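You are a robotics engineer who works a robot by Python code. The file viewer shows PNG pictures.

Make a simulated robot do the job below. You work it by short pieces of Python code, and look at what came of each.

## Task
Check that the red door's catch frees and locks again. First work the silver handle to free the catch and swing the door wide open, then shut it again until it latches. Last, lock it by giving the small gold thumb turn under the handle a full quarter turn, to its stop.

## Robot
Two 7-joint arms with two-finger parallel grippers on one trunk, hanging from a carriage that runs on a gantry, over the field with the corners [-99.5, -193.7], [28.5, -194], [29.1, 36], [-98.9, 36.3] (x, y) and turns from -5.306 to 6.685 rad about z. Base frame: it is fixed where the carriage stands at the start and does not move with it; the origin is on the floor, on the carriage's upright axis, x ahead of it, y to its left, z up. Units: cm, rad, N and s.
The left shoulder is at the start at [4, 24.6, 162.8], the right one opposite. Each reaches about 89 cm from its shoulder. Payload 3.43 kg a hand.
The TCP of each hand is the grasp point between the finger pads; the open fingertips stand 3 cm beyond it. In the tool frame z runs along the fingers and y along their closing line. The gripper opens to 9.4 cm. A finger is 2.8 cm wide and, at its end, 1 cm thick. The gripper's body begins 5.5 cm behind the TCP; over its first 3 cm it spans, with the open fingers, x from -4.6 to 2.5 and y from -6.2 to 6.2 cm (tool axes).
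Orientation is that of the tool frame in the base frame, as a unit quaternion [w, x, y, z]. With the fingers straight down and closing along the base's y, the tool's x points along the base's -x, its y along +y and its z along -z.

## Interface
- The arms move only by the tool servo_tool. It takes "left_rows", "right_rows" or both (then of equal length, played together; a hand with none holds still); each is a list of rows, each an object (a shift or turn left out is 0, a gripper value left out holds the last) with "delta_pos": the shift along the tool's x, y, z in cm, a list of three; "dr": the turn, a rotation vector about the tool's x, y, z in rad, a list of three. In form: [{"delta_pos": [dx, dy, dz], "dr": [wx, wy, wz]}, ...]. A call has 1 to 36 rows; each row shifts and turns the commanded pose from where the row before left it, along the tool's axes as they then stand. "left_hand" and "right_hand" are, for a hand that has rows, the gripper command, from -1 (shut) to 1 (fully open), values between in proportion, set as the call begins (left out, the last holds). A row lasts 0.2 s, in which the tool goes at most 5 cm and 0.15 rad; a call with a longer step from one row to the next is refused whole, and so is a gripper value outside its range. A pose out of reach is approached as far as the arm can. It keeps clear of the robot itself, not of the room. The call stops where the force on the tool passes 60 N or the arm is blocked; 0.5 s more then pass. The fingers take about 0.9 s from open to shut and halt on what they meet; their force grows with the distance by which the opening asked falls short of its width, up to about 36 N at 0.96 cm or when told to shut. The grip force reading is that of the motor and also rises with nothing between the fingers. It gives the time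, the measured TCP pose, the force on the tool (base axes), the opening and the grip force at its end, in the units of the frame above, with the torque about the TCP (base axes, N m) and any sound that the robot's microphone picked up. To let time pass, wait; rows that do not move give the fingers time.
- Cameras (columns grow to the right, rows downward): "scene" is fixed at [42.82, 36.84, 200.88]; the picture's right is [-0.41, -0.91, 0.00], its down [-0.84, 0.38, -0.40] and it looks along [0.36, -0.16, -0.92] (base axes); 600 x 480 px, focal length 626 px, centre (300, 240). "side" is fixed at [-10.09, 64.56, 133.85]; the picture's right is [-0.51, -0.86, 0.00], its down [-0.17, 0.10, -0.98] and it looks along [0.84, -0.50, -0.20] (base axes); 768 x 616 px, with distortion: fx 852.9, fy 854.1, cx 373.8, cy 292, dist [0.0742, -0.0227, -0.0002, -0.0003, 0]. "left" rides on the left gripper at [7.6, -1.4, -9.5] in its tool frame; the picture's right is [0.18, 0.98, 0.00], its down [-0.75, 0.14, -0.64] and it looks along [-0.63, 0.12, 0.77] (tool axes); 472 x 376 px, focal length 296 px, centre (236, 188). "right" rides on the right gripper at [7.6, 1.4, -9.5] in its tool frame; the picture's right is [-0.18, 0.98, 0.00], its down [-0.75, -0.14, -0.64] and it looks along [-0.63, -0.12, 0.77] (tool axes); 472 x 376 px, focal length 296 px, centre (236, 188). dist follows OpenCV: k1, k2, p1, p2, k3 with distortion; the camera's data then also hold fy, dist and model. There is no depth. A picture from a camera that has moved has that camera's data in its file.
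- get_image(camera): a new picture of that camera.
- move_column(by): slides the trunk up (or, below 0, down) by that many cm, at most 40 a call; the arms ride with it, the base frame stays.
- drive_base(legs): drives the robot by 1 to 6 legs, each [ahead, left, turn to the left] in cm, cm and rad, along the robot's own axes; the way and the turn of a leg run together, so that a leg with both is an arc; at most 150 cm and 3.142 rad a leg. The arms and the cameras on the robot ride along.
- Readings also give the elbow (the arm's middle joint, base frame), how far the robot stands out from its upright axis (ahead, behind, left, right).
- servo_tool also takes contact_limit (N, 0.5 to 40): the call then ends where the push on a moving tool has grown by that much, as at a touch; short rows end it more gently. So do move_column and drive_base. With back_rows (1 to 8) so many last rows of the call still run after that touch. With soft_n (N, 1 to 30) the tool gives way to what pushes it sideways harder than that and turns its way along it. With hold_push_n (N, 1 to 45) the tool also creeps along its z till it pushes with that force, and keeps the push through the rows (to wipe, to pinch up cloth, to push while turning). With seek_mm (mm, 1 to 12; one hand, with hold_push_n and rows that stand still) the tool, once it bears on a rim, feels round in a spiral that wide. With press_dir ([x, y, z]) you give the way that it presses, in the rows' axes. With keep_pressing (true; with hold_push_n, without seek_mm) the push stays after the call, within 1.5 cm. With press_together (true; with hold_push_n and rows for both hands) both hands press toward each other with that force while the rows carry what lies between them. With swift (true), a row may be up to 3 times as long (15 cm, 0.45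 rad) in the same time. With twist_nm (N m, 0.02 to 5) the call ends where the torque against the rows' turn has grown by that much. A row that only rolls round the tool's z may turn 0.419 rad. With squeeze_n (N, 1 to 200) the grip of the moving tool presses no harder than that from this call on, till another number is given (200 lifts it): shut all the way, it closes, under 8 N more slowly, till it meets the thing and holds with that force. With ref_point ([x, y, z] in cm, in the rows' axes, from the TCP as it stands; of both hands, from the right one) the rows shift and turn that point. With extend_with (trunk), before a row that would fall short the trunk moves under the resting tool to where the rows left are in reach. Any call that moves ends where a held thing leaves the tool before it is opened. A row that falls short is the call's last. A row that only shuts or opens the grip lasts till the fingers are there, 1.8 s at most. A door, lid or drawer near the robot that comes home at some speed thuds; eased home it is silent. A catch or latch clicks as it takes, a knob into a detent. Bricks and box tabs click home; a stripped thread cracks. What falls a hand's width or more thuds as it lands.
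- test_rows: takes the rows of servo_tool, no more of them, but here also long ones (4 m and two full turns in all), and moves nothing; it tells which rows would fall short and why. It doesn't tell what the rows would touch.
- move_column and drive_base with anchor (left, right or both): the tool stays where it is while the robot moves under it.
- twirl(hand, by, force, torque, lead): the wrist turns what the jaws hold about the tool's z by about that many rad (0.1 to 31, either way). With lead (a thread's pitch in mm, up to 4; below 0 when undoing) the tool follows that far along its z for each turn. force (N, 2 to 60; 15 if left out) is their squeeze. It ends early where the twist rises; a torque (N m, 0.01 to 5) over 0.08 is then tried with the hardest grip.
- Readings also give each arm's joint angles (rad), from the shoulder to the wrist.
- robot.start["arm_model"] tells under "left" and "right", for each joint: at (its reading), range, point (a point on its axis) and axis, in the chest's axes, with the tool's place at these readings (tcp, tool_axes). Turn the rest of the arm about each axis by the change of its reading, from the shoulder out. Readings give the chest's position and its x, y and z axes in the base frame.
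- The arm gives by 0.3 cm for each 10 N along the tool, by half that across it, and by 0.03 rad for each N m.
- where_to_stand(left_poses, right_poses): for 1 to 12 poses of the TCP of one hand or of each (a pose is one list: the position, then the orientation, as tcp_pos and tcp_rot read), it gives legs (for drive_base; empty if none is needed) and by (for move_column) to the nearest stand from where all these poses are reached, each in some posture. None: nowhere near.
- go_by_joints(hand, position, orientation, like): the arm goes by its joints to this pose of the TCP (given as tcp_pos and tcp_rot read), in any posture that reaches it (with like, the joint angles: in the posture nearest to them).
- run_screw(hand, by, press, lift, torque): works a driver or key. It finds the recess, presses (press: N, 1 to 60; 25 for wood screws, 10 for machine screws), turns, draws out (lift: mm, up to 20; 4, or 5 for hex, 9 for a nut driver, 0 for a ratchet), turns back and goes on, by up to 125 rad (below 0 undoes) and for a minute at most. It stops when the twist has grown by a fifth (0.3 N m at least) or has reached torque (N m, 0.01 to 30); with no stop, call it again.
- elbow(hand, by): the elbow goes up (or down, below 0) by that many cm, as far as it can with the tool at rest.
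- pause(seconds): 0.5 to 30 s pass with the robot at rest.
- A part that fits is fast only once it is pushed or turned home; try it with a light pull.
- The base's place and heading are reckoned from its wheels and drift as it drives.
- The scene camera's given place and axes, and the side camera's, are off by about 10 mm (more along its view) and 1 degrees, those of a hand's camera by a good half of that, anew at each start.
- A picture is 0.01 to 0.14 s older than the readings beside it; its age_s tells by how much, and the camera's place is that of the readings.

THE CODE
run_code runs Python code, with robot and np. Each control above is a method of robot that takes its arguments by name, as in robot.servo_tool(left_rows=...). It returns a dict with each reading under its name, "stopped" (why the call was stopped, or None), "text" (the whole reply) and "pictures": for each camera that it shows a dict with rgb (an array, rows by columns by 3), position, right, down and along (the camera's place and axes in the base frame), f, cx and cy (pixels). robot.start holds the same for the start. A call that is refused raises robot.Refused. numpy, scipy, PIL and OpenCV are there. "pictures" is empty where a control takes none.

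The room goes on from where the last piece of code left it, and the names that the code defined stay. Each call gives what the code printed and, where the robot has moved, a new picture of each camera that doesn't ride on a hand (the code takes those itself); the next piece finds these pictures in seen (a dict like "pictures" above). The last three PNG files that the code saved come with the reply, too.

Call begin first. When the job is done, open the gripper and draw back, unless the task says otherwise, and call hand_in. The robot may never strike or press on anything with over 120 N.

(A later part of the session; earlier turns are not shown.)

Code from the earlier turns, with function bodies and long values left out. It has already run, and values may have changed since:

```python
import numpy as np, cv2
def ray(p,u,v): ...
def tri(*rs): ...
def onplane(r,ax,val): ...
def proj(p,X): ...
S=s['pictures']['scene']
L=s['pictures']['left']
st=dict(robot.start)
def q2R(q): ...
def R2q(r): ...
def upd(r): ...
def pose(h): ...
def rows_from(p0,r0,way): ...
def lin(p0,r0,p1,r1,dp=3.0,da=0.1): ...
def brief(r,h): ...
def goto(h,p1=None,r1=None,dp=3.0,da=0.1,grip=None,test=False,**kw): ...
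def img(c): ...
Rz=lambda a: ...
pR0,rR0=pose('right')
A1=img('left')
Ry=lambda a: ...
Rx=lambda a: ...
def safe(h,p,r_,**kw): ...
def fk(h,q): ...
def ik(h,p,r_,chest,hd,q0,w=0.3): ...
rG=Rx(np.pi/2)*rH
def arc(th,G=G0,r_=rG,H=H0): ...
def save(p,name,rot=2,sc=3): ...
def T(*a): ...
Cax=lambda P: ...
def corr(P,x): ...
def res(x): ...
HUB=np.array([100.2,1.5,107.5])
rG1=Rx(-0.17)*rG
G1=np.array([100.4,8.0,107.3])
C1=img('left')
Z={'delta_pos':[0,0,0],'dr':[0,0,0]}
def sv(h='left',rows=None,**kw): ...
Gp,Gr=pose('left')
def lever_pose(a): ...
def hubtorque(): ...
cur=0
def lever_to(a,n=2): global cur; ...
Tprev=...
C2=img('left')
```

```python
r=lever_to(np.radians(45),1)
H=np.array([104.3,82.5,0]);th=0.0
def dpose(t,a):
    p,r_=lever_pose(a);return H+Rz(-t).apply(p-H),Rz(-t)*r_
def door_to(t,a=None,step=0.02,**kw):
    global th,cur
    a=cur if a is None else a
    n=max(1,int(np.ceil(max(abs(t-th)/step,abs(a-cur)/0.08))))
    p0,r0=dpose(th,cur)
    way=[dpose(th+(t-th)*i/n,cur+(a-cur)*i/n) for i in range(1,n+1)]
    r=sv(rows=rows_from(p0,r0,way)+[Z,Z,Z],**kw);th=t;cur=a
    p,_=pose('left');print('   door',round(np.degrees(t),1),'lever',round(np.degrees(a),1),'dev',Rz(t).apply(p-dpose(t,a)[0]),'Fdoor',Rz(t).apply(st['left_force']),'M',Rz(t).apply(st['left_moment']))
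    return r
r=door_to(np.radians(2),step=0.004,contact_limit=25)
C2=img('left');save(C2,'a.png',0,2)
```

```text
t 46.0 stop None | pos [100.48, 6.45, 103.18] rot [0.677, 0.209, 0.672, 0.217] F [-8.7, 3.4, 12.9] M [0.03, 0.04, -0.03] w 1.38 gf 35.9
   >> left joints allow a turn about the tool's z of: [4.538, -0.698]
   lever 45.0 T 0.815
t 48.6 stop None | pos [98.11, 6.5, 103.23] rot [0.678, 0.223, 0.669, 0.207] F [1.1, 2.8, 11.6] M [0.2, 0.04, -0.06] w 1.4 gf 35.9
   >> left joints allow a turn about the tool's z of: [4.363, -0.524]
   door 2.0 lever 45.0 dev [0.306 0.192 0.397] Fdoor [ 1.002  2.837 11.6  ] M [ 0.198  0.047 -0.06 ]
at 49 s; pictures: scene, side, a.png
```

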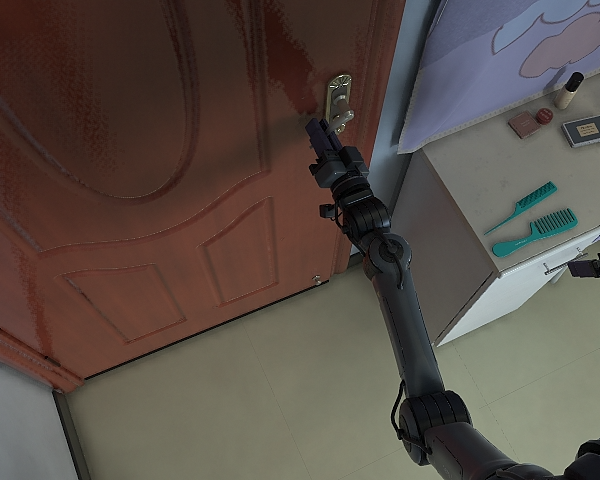

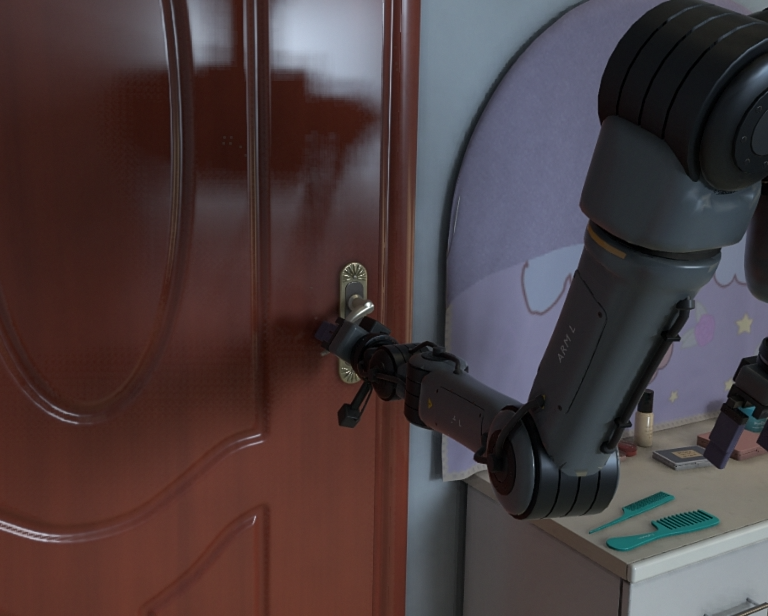

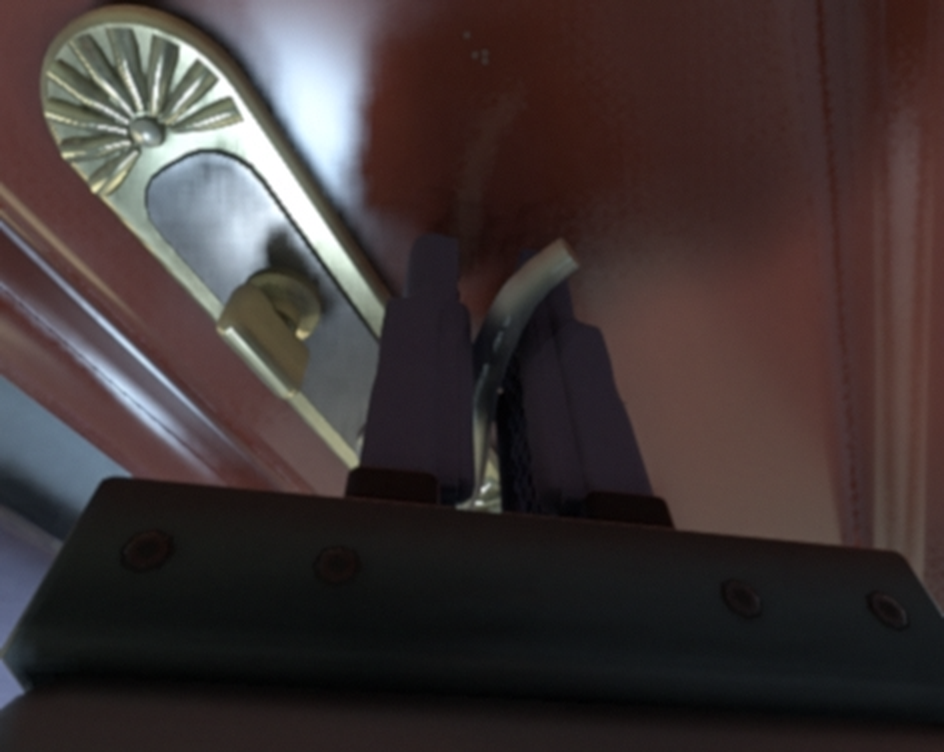

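```python
log=[]
def rec(): 
    p,r_=pose('left');log.append((th,cur,p,np.array(st['left_force']),st['robot x, y, heading']))
r=door_to(np.radians(8),step=0.012);rec()
r=door_to(np.radians(8),np.radians(4));rec()
r=door_to(np.radians(13),step=0.012);rec()
if np.linalg.norm(st['left_force'][:2])<15: r=door_to(np.radians(18),step=0.012);rec()
print(st['left_joint angles'],st['left_elbow'])
C2=img('left');save(C2,'a.png',0,2)
```

```text
t 51.2 stop None | pos [90.11, 7.58, 103.21] rot [0.688, 0.256, 0.657, 0.171] F [-0.5, 2.6, 11.2] M [0.21, 0.06, -0.01] w 1.4 gf 36.2
   >> left joints allow a turn about the tool's z of: [3.84, -1.047]
   door 8.0 lever 45.0 dev [0.215 0.196 0.377] Fdoor [-0.857  2.505 11.2  ] M [ 0.2    0.089 -0.01 ]
t 53.7 stop None | pos [90.28, 9.43, 107.25] rot [0.588, 0.47, 0.527, 0.395] F [0.6, -0.3, 6.8] M [-0.09, 0.02, -0.01] w 1.37 gf 36.2
   >> left joints allow a turn about the tool's z of: [3.142, -1.92]
   door 8.0 lever 4.0 dev [0.126 0.127 0.229] Fdoor [ 0.636 -0.214  6.8  ] M [-0.092  0.007 -0.01 ]
t 56.0 stop None | pos [83.91, 10.86, 107.25] rot [0.604, 0.491, 0.506, 0.371] F [0.8, 1.2, 5.9] M [-0.06, -0.03, -0.04] w 1.37 gf 36.1
   >> left joints allow a turn about the tool's z of: [2.269, -2.618]
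   door 13.0 lever 4.0 dev [0.088 0.047 0.229] Fdoor [0.51  1.349 5.9  ] M [-0.052 -0.043 -0.04 ]
t 58.3 stop None | pos [77.77, 13.01, 107.32] rot [0.621, 0.515, 0.483, 0.341] F [0.8, 1.3, 4.8] M [-0.03, 0.07, -0.01] w 1.37 gf 36.4
   >> left joints allow a turn about the tool's z of: [2.269, -4.189]
   door 18.0 lever 4.0 dev [0.082 0.15  0.299] Fdoor [0.359 1.484 4.8  ] M [-0.05   0.057 -0.01 ]
[-0.187, 0.531, -0.283, 2.037, 0.096, -0.15, -0.892] [26.25, 33.14, 106.0]
at 58 s; pictures: scene, side, a.png
```

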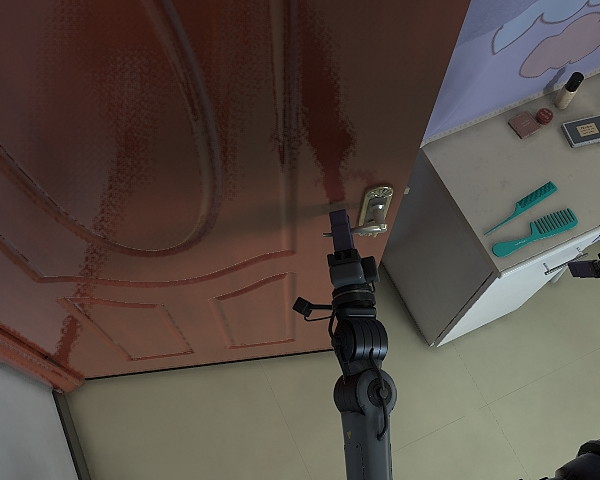

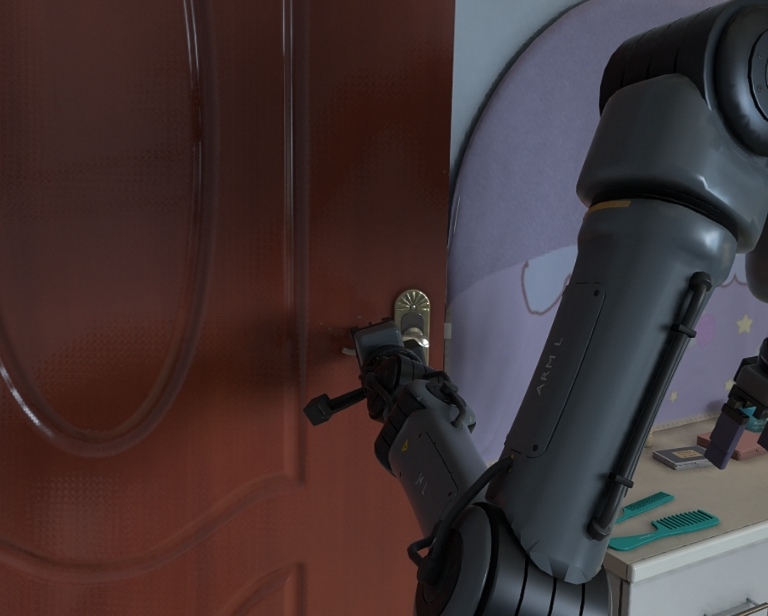

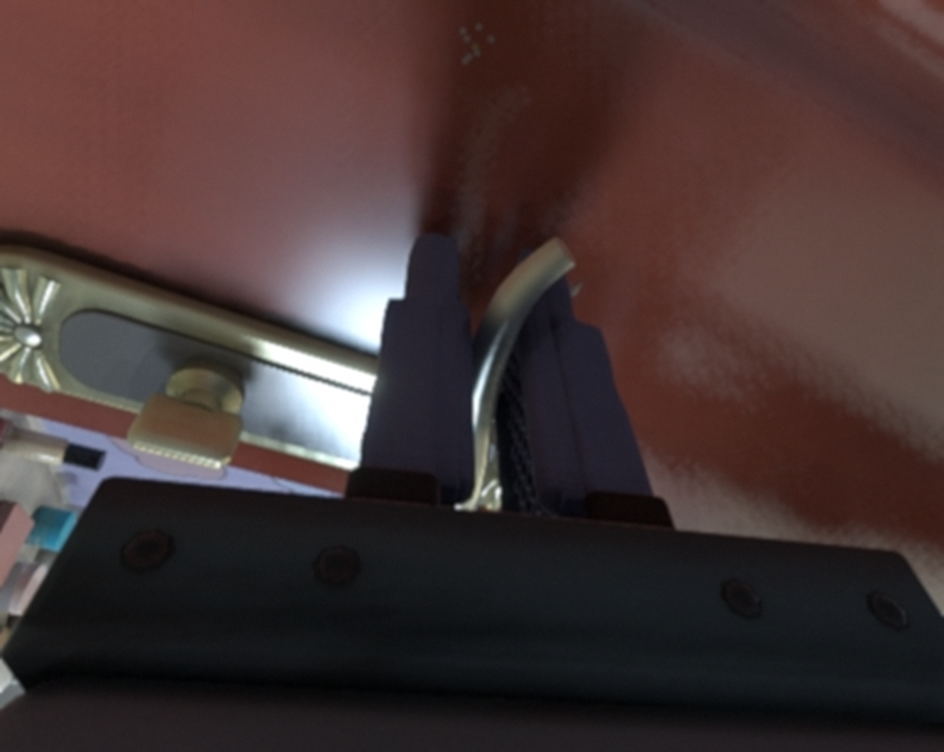

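```python
def status():
    p,r_=pose('left');pd,rd=dpose(th,cur)
    print('   dev',Rz(th).apply(p-pd),'rotdev',(r_*rd.inv()).as_rotvec(),'Fdoor',Rz(th).apply(st['left_force']),'base',st['robot x, y, heading'],'q',st['left_joint angles'],'elbow',st['left_elbow'],'chest',st['chest position'],'R',st['right_tcp_pos'])
r=upd(robot.drive_base(legs=[[-24,10,0]],anchor='left'));brief(r,'left');status()
if not r['stopped'] and np.linalg.norm(st['left_force'][:2])<15:
    for d in (25,32,39):
        r=door_to(np.radians(d),step=0.014);rec()
        if r['stopped'] or np.linalg.norm(st['left_force'][:2])>12:break
status()
C2=img('left');save(C2,'a.png',0,2)
```

```text
t 63.8 stop None | pos [77.84, 12.99, 107.27] rot [0.621, 0.514, 0.482, 0.344] F [-0.7, -1.1, 4.8] M [-0.07, -0.01, -0.06] w 1.37 gf 36.1
   dev [0.155 0.153 0.249] rotdev [ 0.018 -0.002 -0.   ] Fdoor [-0.326 -1.262  4.8  ] base [1.06, 1.79, -0.0] q [0.564, 0.141, -0.471, 1.14, 0.031, -0.042, -0.969] elbow [25.38, 30.09, 108.74] chest [1.01, 2.12, 135.87] R [33.15, -22.14, 95.13]
t 66.3 stop None | pos [69.67, 16.67, 107.58] rot [0.638, 0.545, 0.45, 0.306] F [-1.2, -1.7, 1.2] M [0.12, -0.06, -0.03] w 1.37 gf 35.8
   >> left joints allow a turn about the tool's z of: [3.316, -2.618]
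   door 25.0 lever 4.0 dev [0.276 0.14  0.559] Fdoor [-0.369 -2.048  1.2  ] M [ 0.134 -0.004 -0.03 ]
t 68.8 stop None | pos [61.83, 21.35, 107.41] rot [0.655, 0.572, 0.417, 0.265] F [-0.8, -1.3, 1.2] M [0.2, -0.07, 0.04] w 1.37 gf 36.4
   >> left joints allow a turn about the tool's z of: [2.618, -4.189]
   door 32.0 lever 4.0 dev [0.228 0.074 0.389] Fdoor [ 0.01  -1.526  1.2  ] M [0.207 0.047 0.04 ]
t 71.3 stop None | pos [54.7, 27.11, 107.41] rot [0.671, 0.594, 0.382, 0.226] F [0.4, -1.4, -3.6] M [0.23, -0.16, -0.01] w 1.37 gf 35.6
   >> left joints allow a turn about the tool's z of: [2.618, -4.014]
   door 39.0 lever 4.0 dev [0.152 0.177 0.389] Fdoor [ 1.192 -0.836 -3.6  ] M [ 0.279  0.02  -0.01 ]
   dev [0.152 0.177 0.389] rotdev [ 0.019 -0.005  0.004] Fdoor [ 1.192 -0.836 -3.6  ] base [1.09, 1.78, -0.0] q [-0.094, 0.778, -0.18, 1.868, -0.26, 0.23, -0.62] elbow [5.65, 50.03, 111.18] chest [1.01, 2.11, 135.86] R [33.13, -22.16, 95.12]
at 71 s; pictures: scene, side, a.png
```

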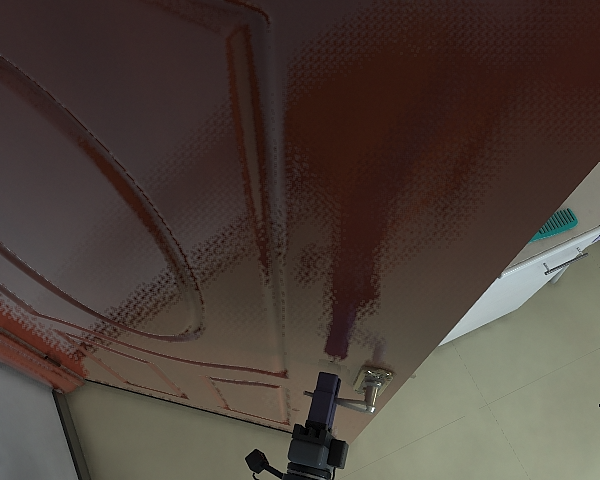

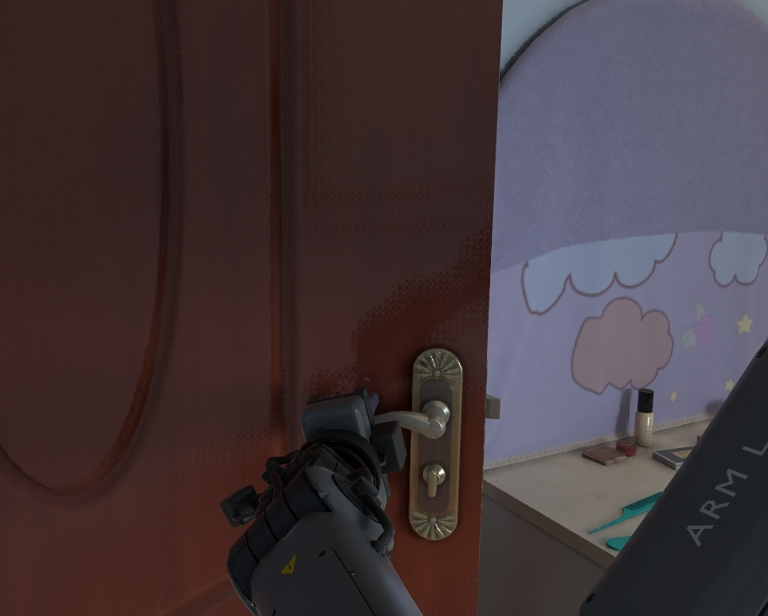

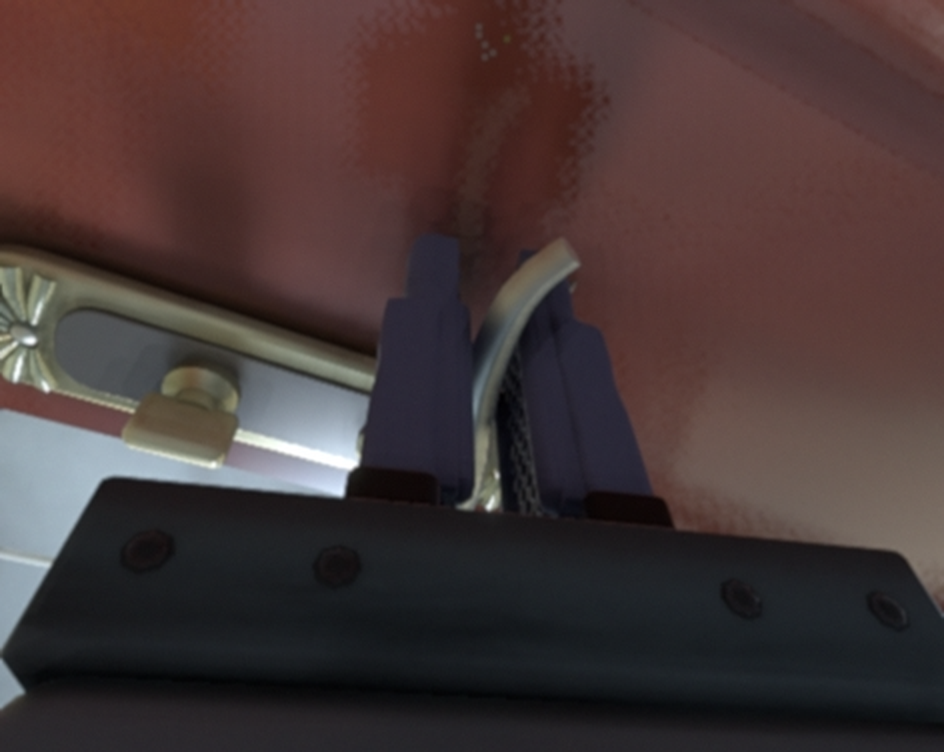

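```python
r=upd(robot.drive_base(legs=[[-19,20,0]],anchor='left'));brief(r,'left');status()
if not r['stopped'] and np.linalg.norm(st['left_force'][:2])<15:
    for d in (46,53):
        r=door_to(np.radians(d),step=0.014);rec()
        if r['stopped'] or np.linalg.norm(st['left_force'][:2])>12:break
status()
pR,rR=pose('right')
rr=safe('right',pR+[4,8,0],Rz(0.9)*Ry(-0.55)*rR0)
E1=img('right');save(E1,'a.png',2,3)
```

```text
t 77.3 stop None | pos [54.72, 26.92, 107.5] rot [0.672, 0.595, 0.38, 0.224] F [-2.7, -1.7, -3.5] M [0.2, -0.19, -0.08] w 1.37 gf 35.7
   dev [0.287 0.042 0.479] rotdev [ 0.019 -0.006 -0.003] Fdoor [-1.028 -3.02  -3.5  ] base [-18.13, 22.13, -0.002] q [0.597, 0.248, -0.569, 1.185, -0.26, 0.103, -0.838] elbow [7.2, 53.28, 109.93] chest [-17.79, 22.02, 135.8] R [14.17, -2.09, 95.03]
t 79.7 stop None | pos [48.39, 33.43, 107.48] rot [0.683, 0.617, 0.343, 0.184] F [-1.0, -1.3, -3.3] M [0.05, -0.03, 0.02] w 1.37 gf 36.5
   >> left joints allow a turn about the tool's z of: [3.316, -4.538]
   door 46.0 lever 4.0 dev [0.3   0.132 0.459] Fdoor [ 0.24  -1.622 -3.3  ] M [0.056 0.015 0.02 ]
t 82.2 stop None | pos [42.93, 40.57, 107.45] rot [0.693, 0.639, 0.304, 0.141] F [-0.4, -0.5, -10.4] M [0.04, -0.07, 0.08] w 1.37 gf 36.1
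   >> left joints allow a turn about the tool's z of: [2.793, -4.189]
   door 53.0 lever 4.0 dev [0.393 0.191 0.429] Fdoor [  0.159  -0.62  -10.4  ] M [ 0.08 -0.01  0.08]
   dev [0.393 0.191 0.429] rotdev [ 0.022 -0.011 -0.004] Fdoor [  0.159  -0.62  -10.4  ] base [-18.12, 22.13, -0.002] q [0.342, 0.682, -0.428, 1.532, -0.501, 0.386, -0.668] elbow [-2.18, 67.07, 111.05] chest [-17.81, 22.0, 135.8] R [14.13, -2.11, 95.03]
every row is in reach
t 87.1 stop None | pos [18.26, 5.88, 95.05] rot [0.244, -0.418, 0.867, 0.121] F [-0.2, 0.4, -0.1] M [0.02, 0.02, -0.01] w 9.43 gf 0.1
   >> right joints allow a turn about the tool's z of: [1.222, -0.175]
at 87 s; pictures: scene, side, a.png
```

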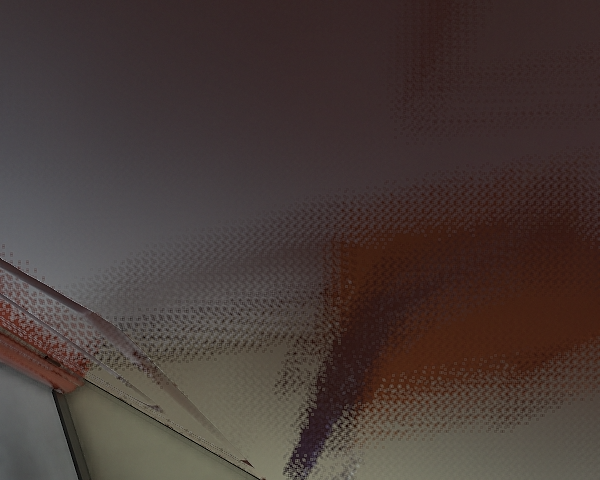

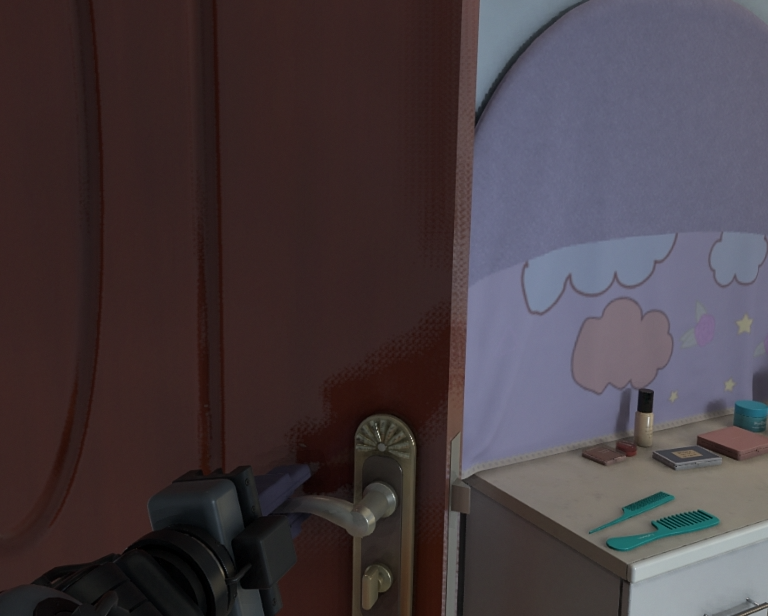

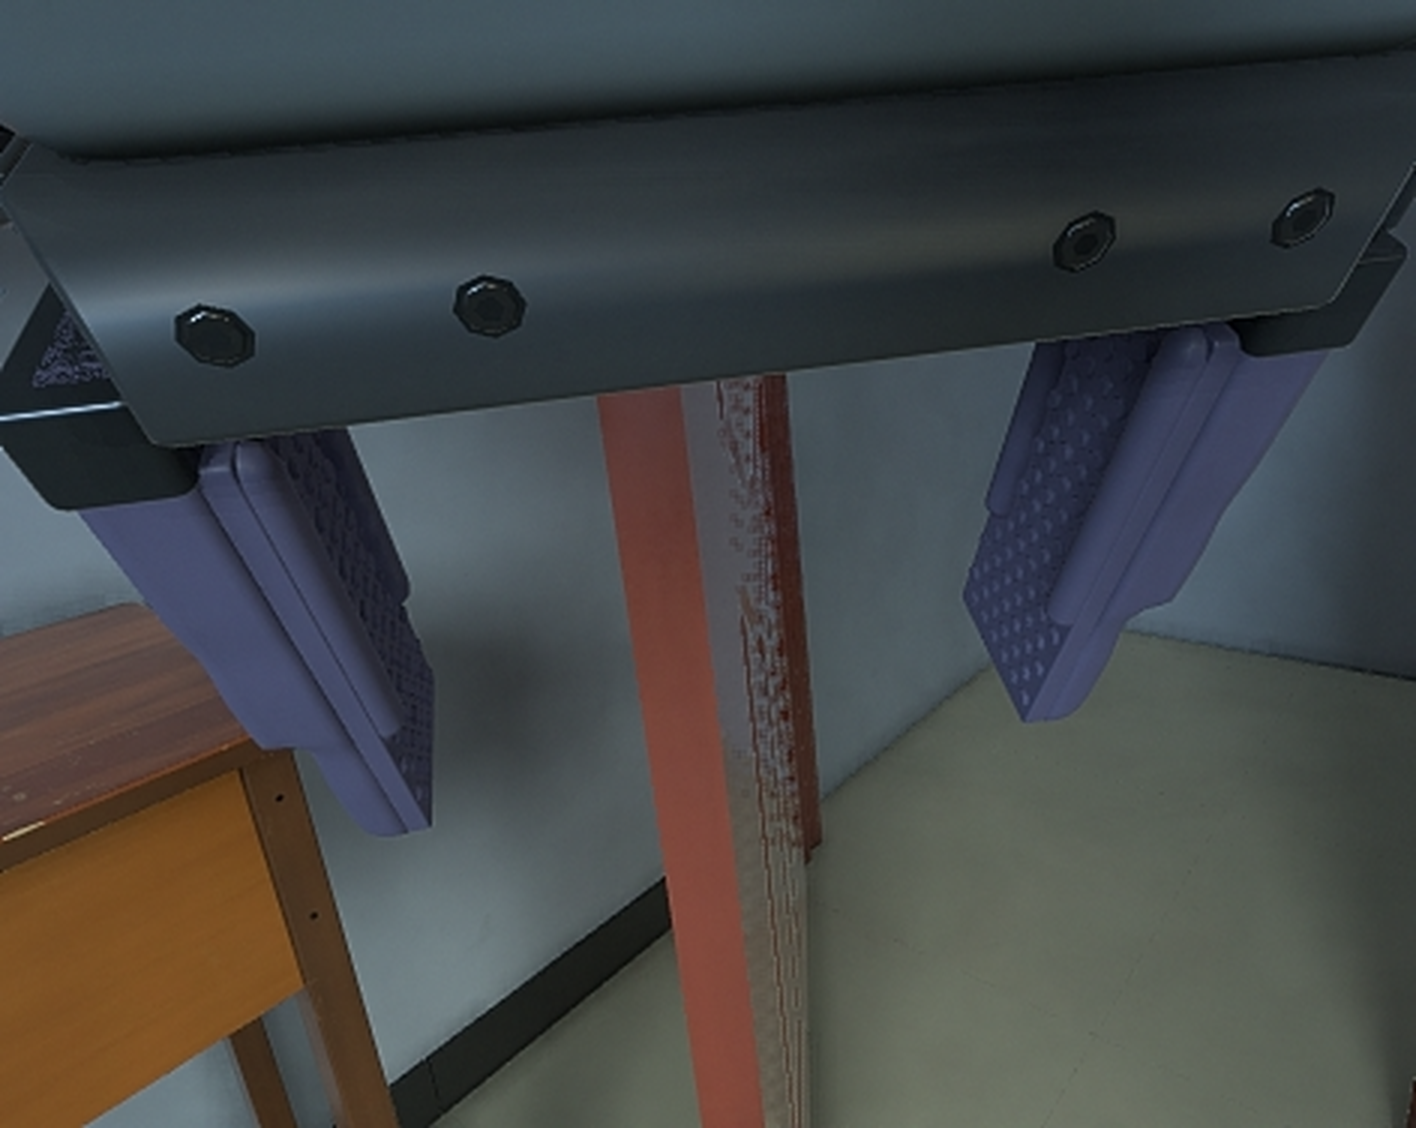

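```python
r=door_to(np.radians(53),np.radians(7))
r=door_to(np.radians(60),step=0.008,contact_limit=12);rec();status()
pR,rR=pose('right')
rr=safe('right',[20,16,95],Rz(1.05)*Ry(-0.45)*rR0)
E2=img('right');save(E2,'a.png',2,3)
rr=safe('right',[20,18,85],Rz(1.05)*Ry(-0.1)*rR0)
E3=img('right');save(E3,'b.png',2,3)
```

```text
t 88.2 stop None | pos [42.89, 40.64, 107.39] rot [0.696, 0.632, 0.314, 0.13] F [-3.6, -1.5, -8.3] M [0.47, -0.69, 0.05] w 1.39 gf 36.4
   >> left joints allow a turn about the tool's z of: [2.793, -4.189]
   door 53.0 lever 7.0 dev [0.313 0.235 0.712] Fdoor [-0.969 -3.778 -8.3  ] M [ 0.834 -0.04   0.05 ]
t 92.6 stop None | pos [38.24, 48.65, 107.45] rot [0.702, 0.651, 0.274, 0.089] F [-4.6, -2.4, -9.4] M [0.36, -0.77, 0.12] w 1.39 gf 35.1
   >> left joints allow a turn about the tool's z of: [2.793, -4.014]
   door 60.0 lever 7.0 dev [0.125 0.337 0.772] Fdoor [-0.222 -5.184 -9.4  ] M [ 0.847 -0.073  0.12 ]
   dev [0.125 0.337 0.772] rotdev [ 0.03  -0.035 -0.002] Fdoor [-0.222 -5.184 -9.4  ] base [-18.12, 22.13, -0.002] q [0.269, 0.867, -0.365, 1.513, -0.599, 0.661, -0.635] elbow [-4.6, 71.81, 114.86] chest [-17.84, 21.99, 135.8] R [18.27, 5.85, 95.1]
every row is in reach
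t 93.9 stop None | pos [19.94, 16.0, 94.92] rot [0.195, -0.488, 0.844, 0.107] F [0.1, 0.1, -0.1] M [-0.01, -0.01, -0.01] w 9.43 gf 0.0
   >> right joints allow a turn about the tool's z of: [1.047, -1.222]
every row is in reach
t 95.2 stop None | pos [19.87, 17.99, 85.08] rot [0.043, -0.497, 0.866, 0.025] F [0.5, -0.1, -0.1] M [-0.01, -0.03, -0.02] w 9.43 gf 0.0
   >> right joints allow a turn about the tool's z of: [4.538, -3.316]
at 95 s; pictures: scene, side, a.png, b.png
```

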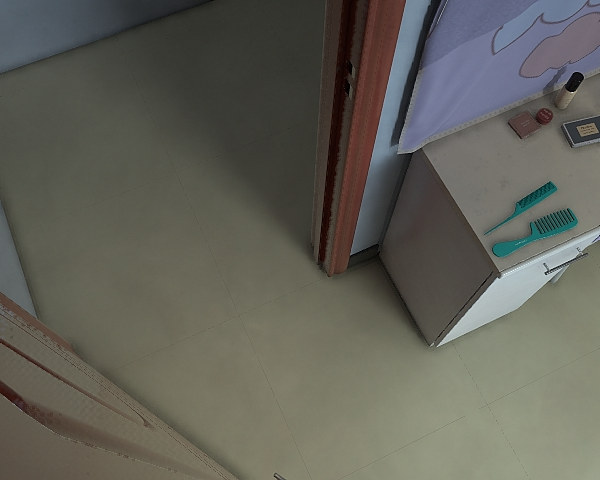

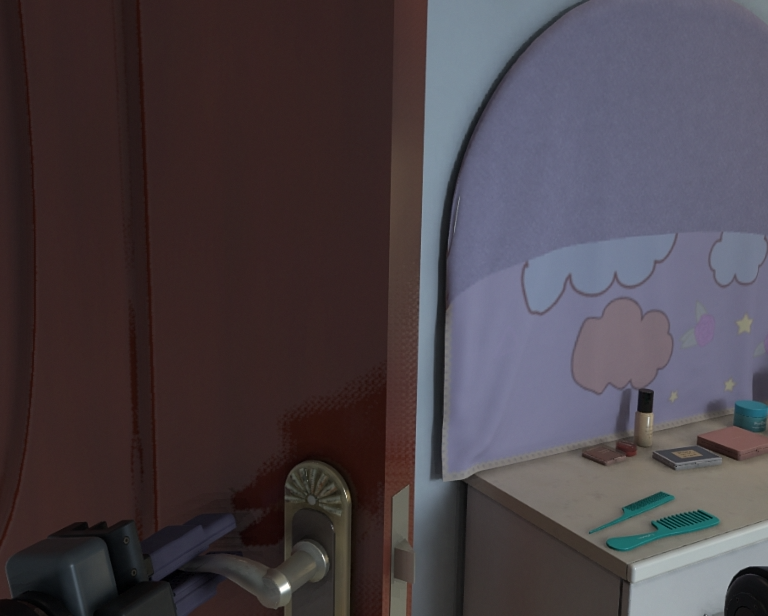

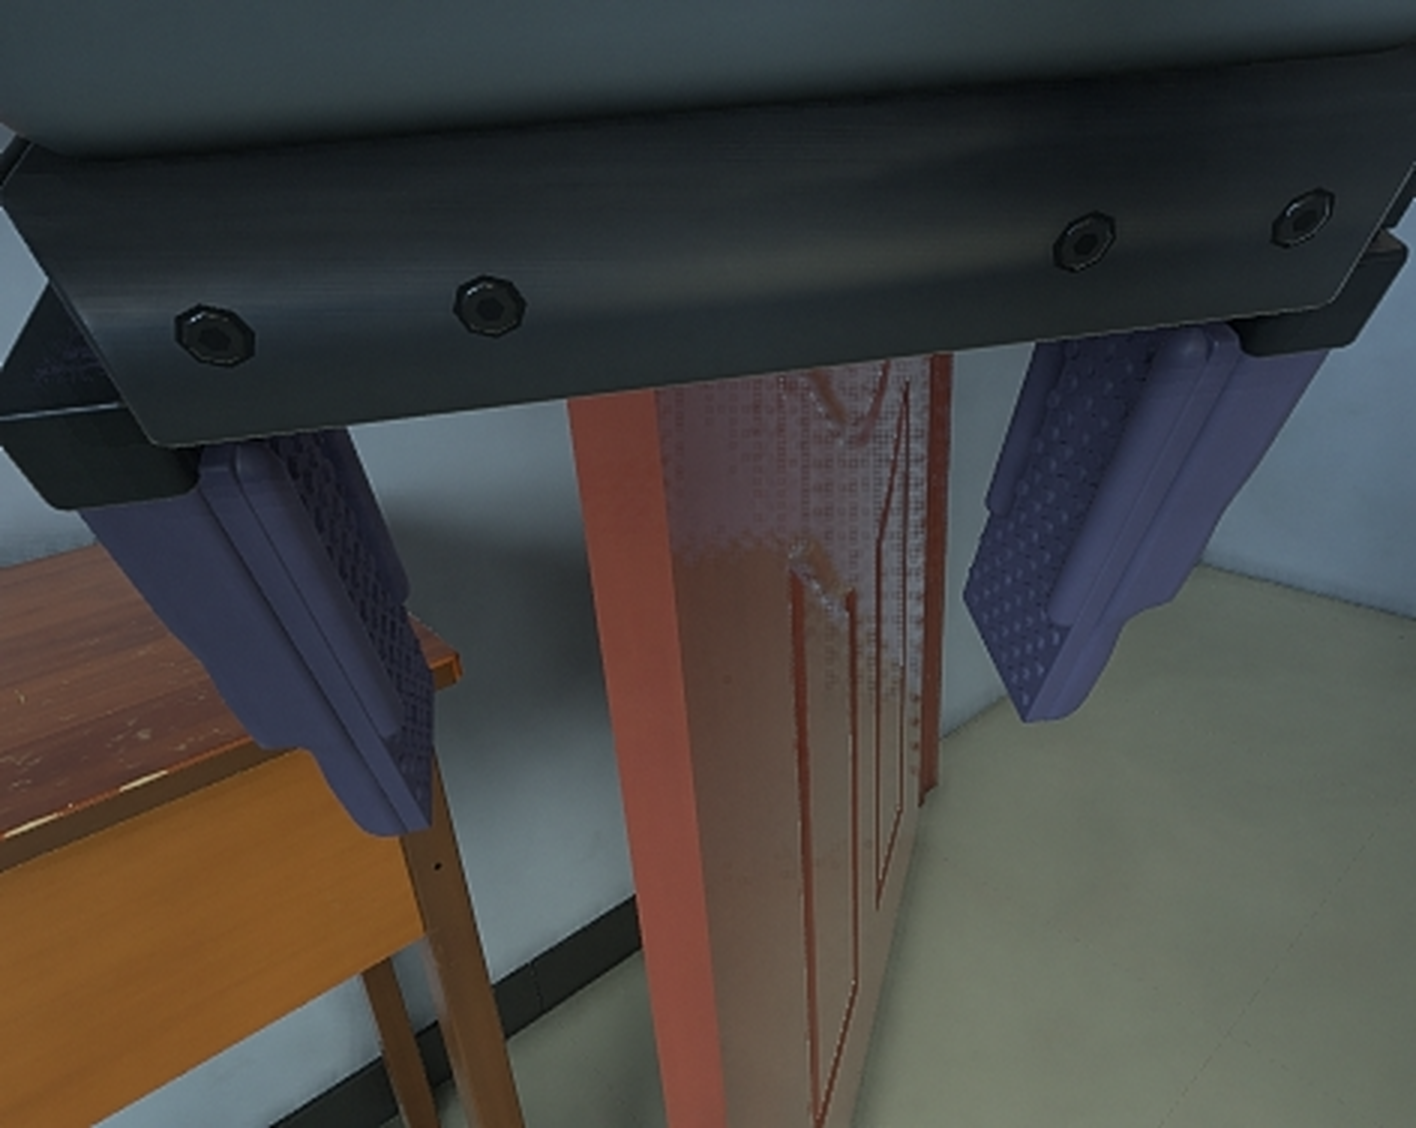

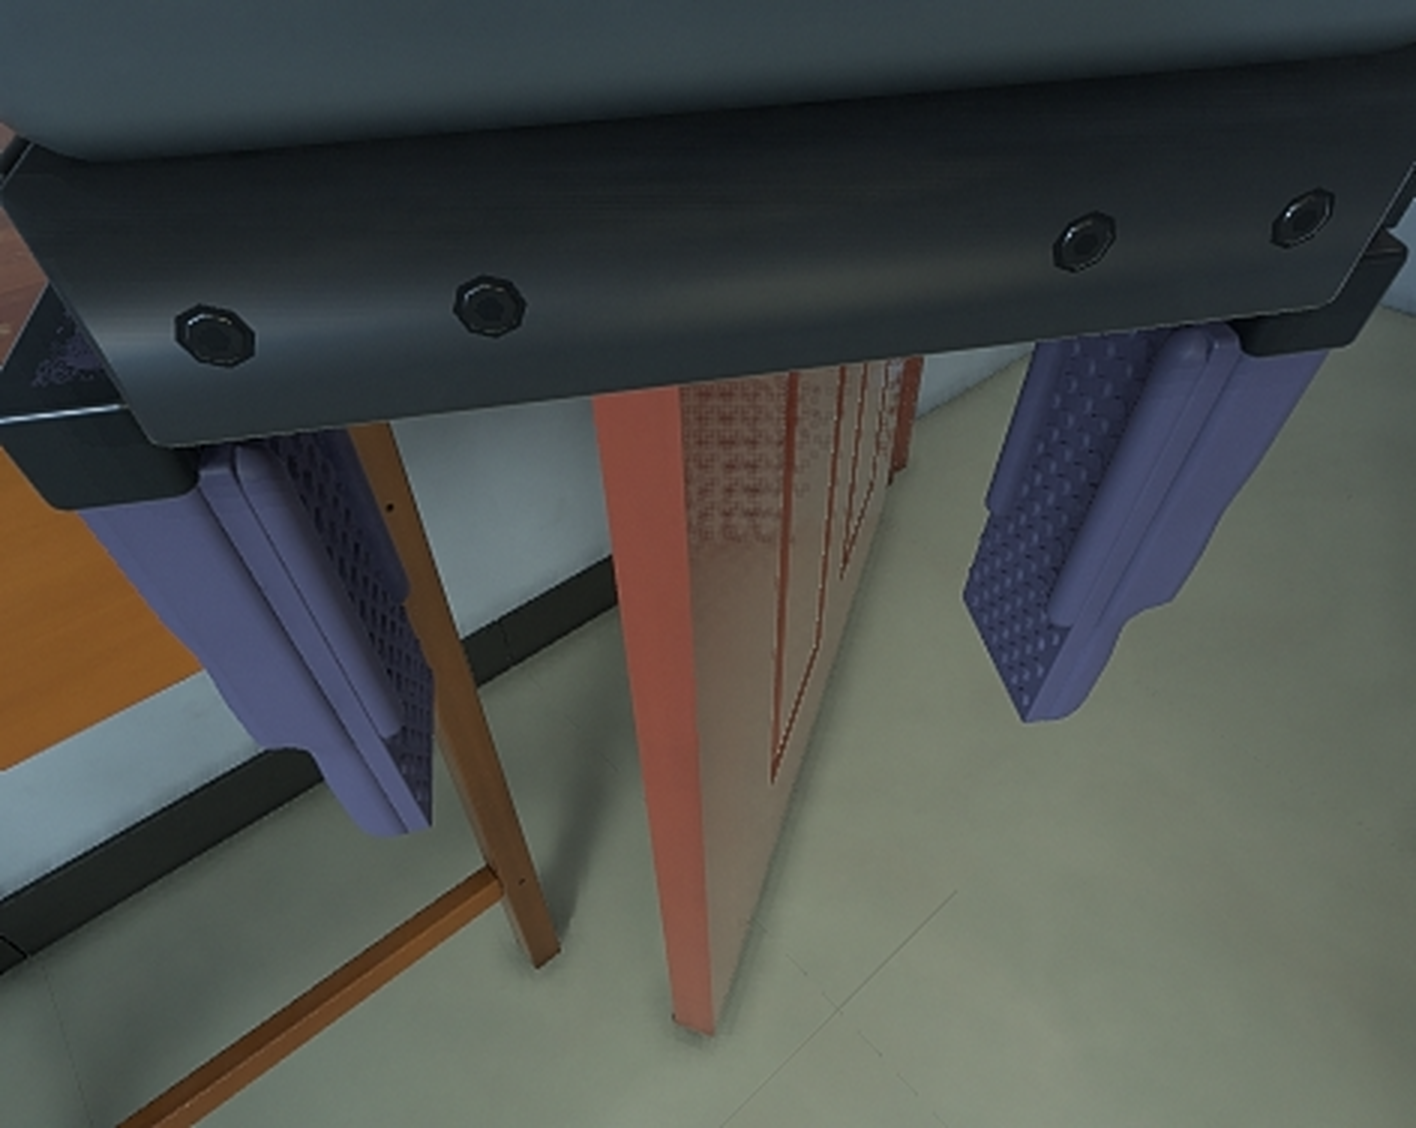

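```python
def nudge(dw,dr=(0,0,0)):
    p,r_=pose('left')
    return sv(rows=[{'delta_pos':[float(a) for a in r_.inv().apply(dw)],'dr':[float(a) for a in r_.inv().apply(dr)]},Z,Z,Z])
nudge([0,0,-0.5]);status()
def rr2(P,u,v): return ray(P,472-u/3,376-v/3)
a=onplane(rr2(E3,673,1020),2,0.8);b=onplane(rr2(E3,714,1035),2,0.8);c=onplane(rr2(E3,560,952),2,0);hh=onplane(rr2(E3,893,485),2,0)
print('door corner',a,b,'leg',c,onplane(rr2(E3,538,968),2,0),'hinge side',hh)
tc=tri(rr2(E2,458,653),ray(A1,718/3,420/3),ray(L,1205/3,180/3));print('table corner',tc)
for nm,X in(('door',a),('leg',c),('corner',tc[0])):
    v=X-H;print(nm,np.hypot(v[0],v[1]),np.degrees(np.arctan2(-v[0],-v[1])))
kn=tri(ray(S,314,271.5),ray(L,504/3,484/3));print('knob',kn)
```

```text
t 96.1 stop None | pos [38.18, 48.49, 107.21] rot [0.704, 0.649, 0.277, 0.084] F [-7.2, -2.4, -0.5] M [0.19, -0.38, 0.08] w 1.37 gf 35.8
   >> left joints allow a turn about the tool's z of: [2.793, -4.014]
   dev [0.234 0.205 0.532] rotdev [ 0.021 -0.025 -0.005] Fdoor [-1.522 -7.435 -0.5  ] base [-18.13, 22.13, -0.002] q [0.271, 0.864, -0.368, 1.506, -0.6, 0.668, -0.628] elbow [-4.98, 71.87, 114.69] chest [-17.82, 22.0, 135.78] R [19.87, 18.03, 85.08]
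door corner [30.7   38.093  0.8  ] [32.835 34.422  0.8  ] leg [26.142 51.26   0.   ] [23.509 51.395  0.   ] hinge side [110.197  78.555   0.   ]
table corner (array([28.397, 49.259, 76.426]), [0.12, 0.4, 0.38])
door 85.9592479048163 58.894925694430995
leg 84.16971761940216 68.21316446838291
corner 82.86292535891444 66.34917040163428
knob (array([107.387,   1.451,   6.986]), [1.1, 1.1])
at 96 s; pictures: scene, side
```

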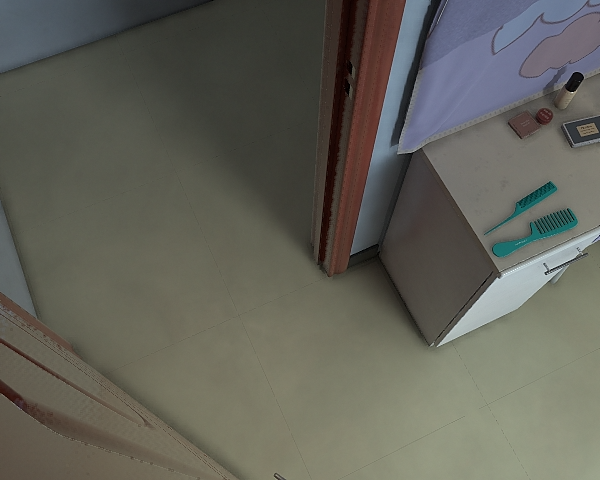

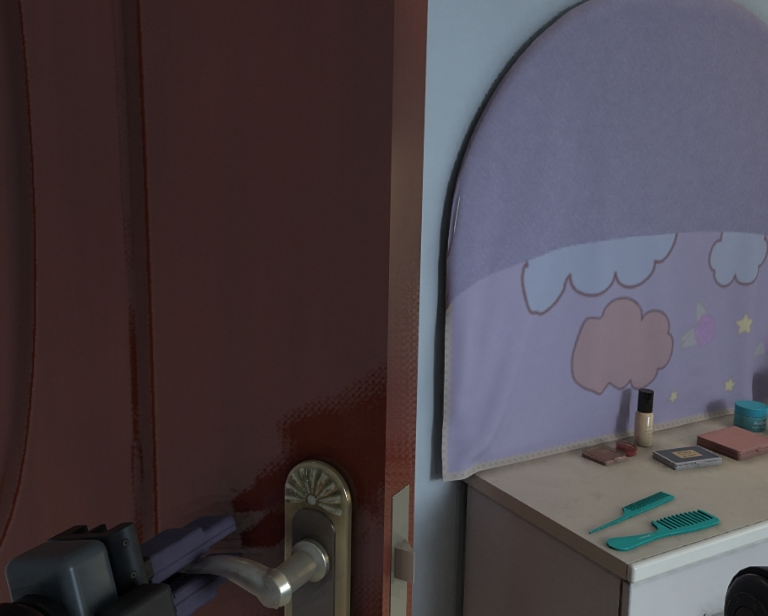

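```python
nudge(Rz(-th).apply([0,-0.12,0]));status()
rr=safe('right',[19,16,95],Rz(1.2)*Ry(-0.45)*rR0)
r=door_to(np.radians(65),step=0.004,contact_limit=8);rec();status()
E4=img('right');save(E4,'a.png',2,3)
C3=img('left');save(C3,'b.png',0,2)
```

```text
t 97.0 stop None | pos [38.18, 48.49, 107.21] rot [0.704, 0.649, 0.277, 0.084] F [-3.4, -2.0, 0.0] M [0.19, -0.41, 0.07] w 1.37 gf 36.0
   >> left joints allow a turn about the tool's z of: [2.793, -4.014]
   dev [0.234 0.205 0.532] rotdev [ 0.021 -0.025 -0.005] Fdoor [ 0.032 -3.944  0.   ] base [-18.12, 22.13, -0.002] q [0.269, 0.864, -0.368, 1.508, -0.599, 0.668, -0.63] elbow [-4.99, 71.9, 114.6] chest [-17.79, 22.02, 135.78] R [20.0, 18.1, 85.05]
every row is in reach
t 98.3 stop None | pos [18.9, 15.9, 95.07] rot [0.185, -0.548, 0.806, 0.126] F [-0.5, 0.0, 0.0] M [0.02, 0.01, -0.01] w 9.43 gf 0.0
   >> right joints allow a turn about the tool's z of: [0.873, -1.047]
t 103.4 stop None | pos [35.5, 54.52, 107.4] rot [0.707, 0.66, 0.247, 0.056] F [-7.6, -3.3, 0.4] M [0.15, -0.45, -0.12] w 1.37 gf 35.6
   >> left joints allow a turn about the tool's z of: [3.491, -4.014]
   door 65.0 lever 7.0 dev [0.122 0.293 0.722] Fdoor [-0.221 -8.283  0.4  ] M [ 0.471 -0.054 -0.12 ]
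   dev [0.122 0.293 0.722] rotdev [ 0.02  -0.033 -0.002] Fdoor [-0.221 -8.283  0.4  ] base [-18.13, 22.13, -0.002] q [0.283, 0.99, -0.4, 1.414, -0.674, 0.901, -0.677] elbow [-5.65, 74.38, 117.67] chest [-17.83, 22.0, 135.77] R [18.89, 15.85, 95.08]
at 103 s; pictures: scene, side, a.png, b.png
```

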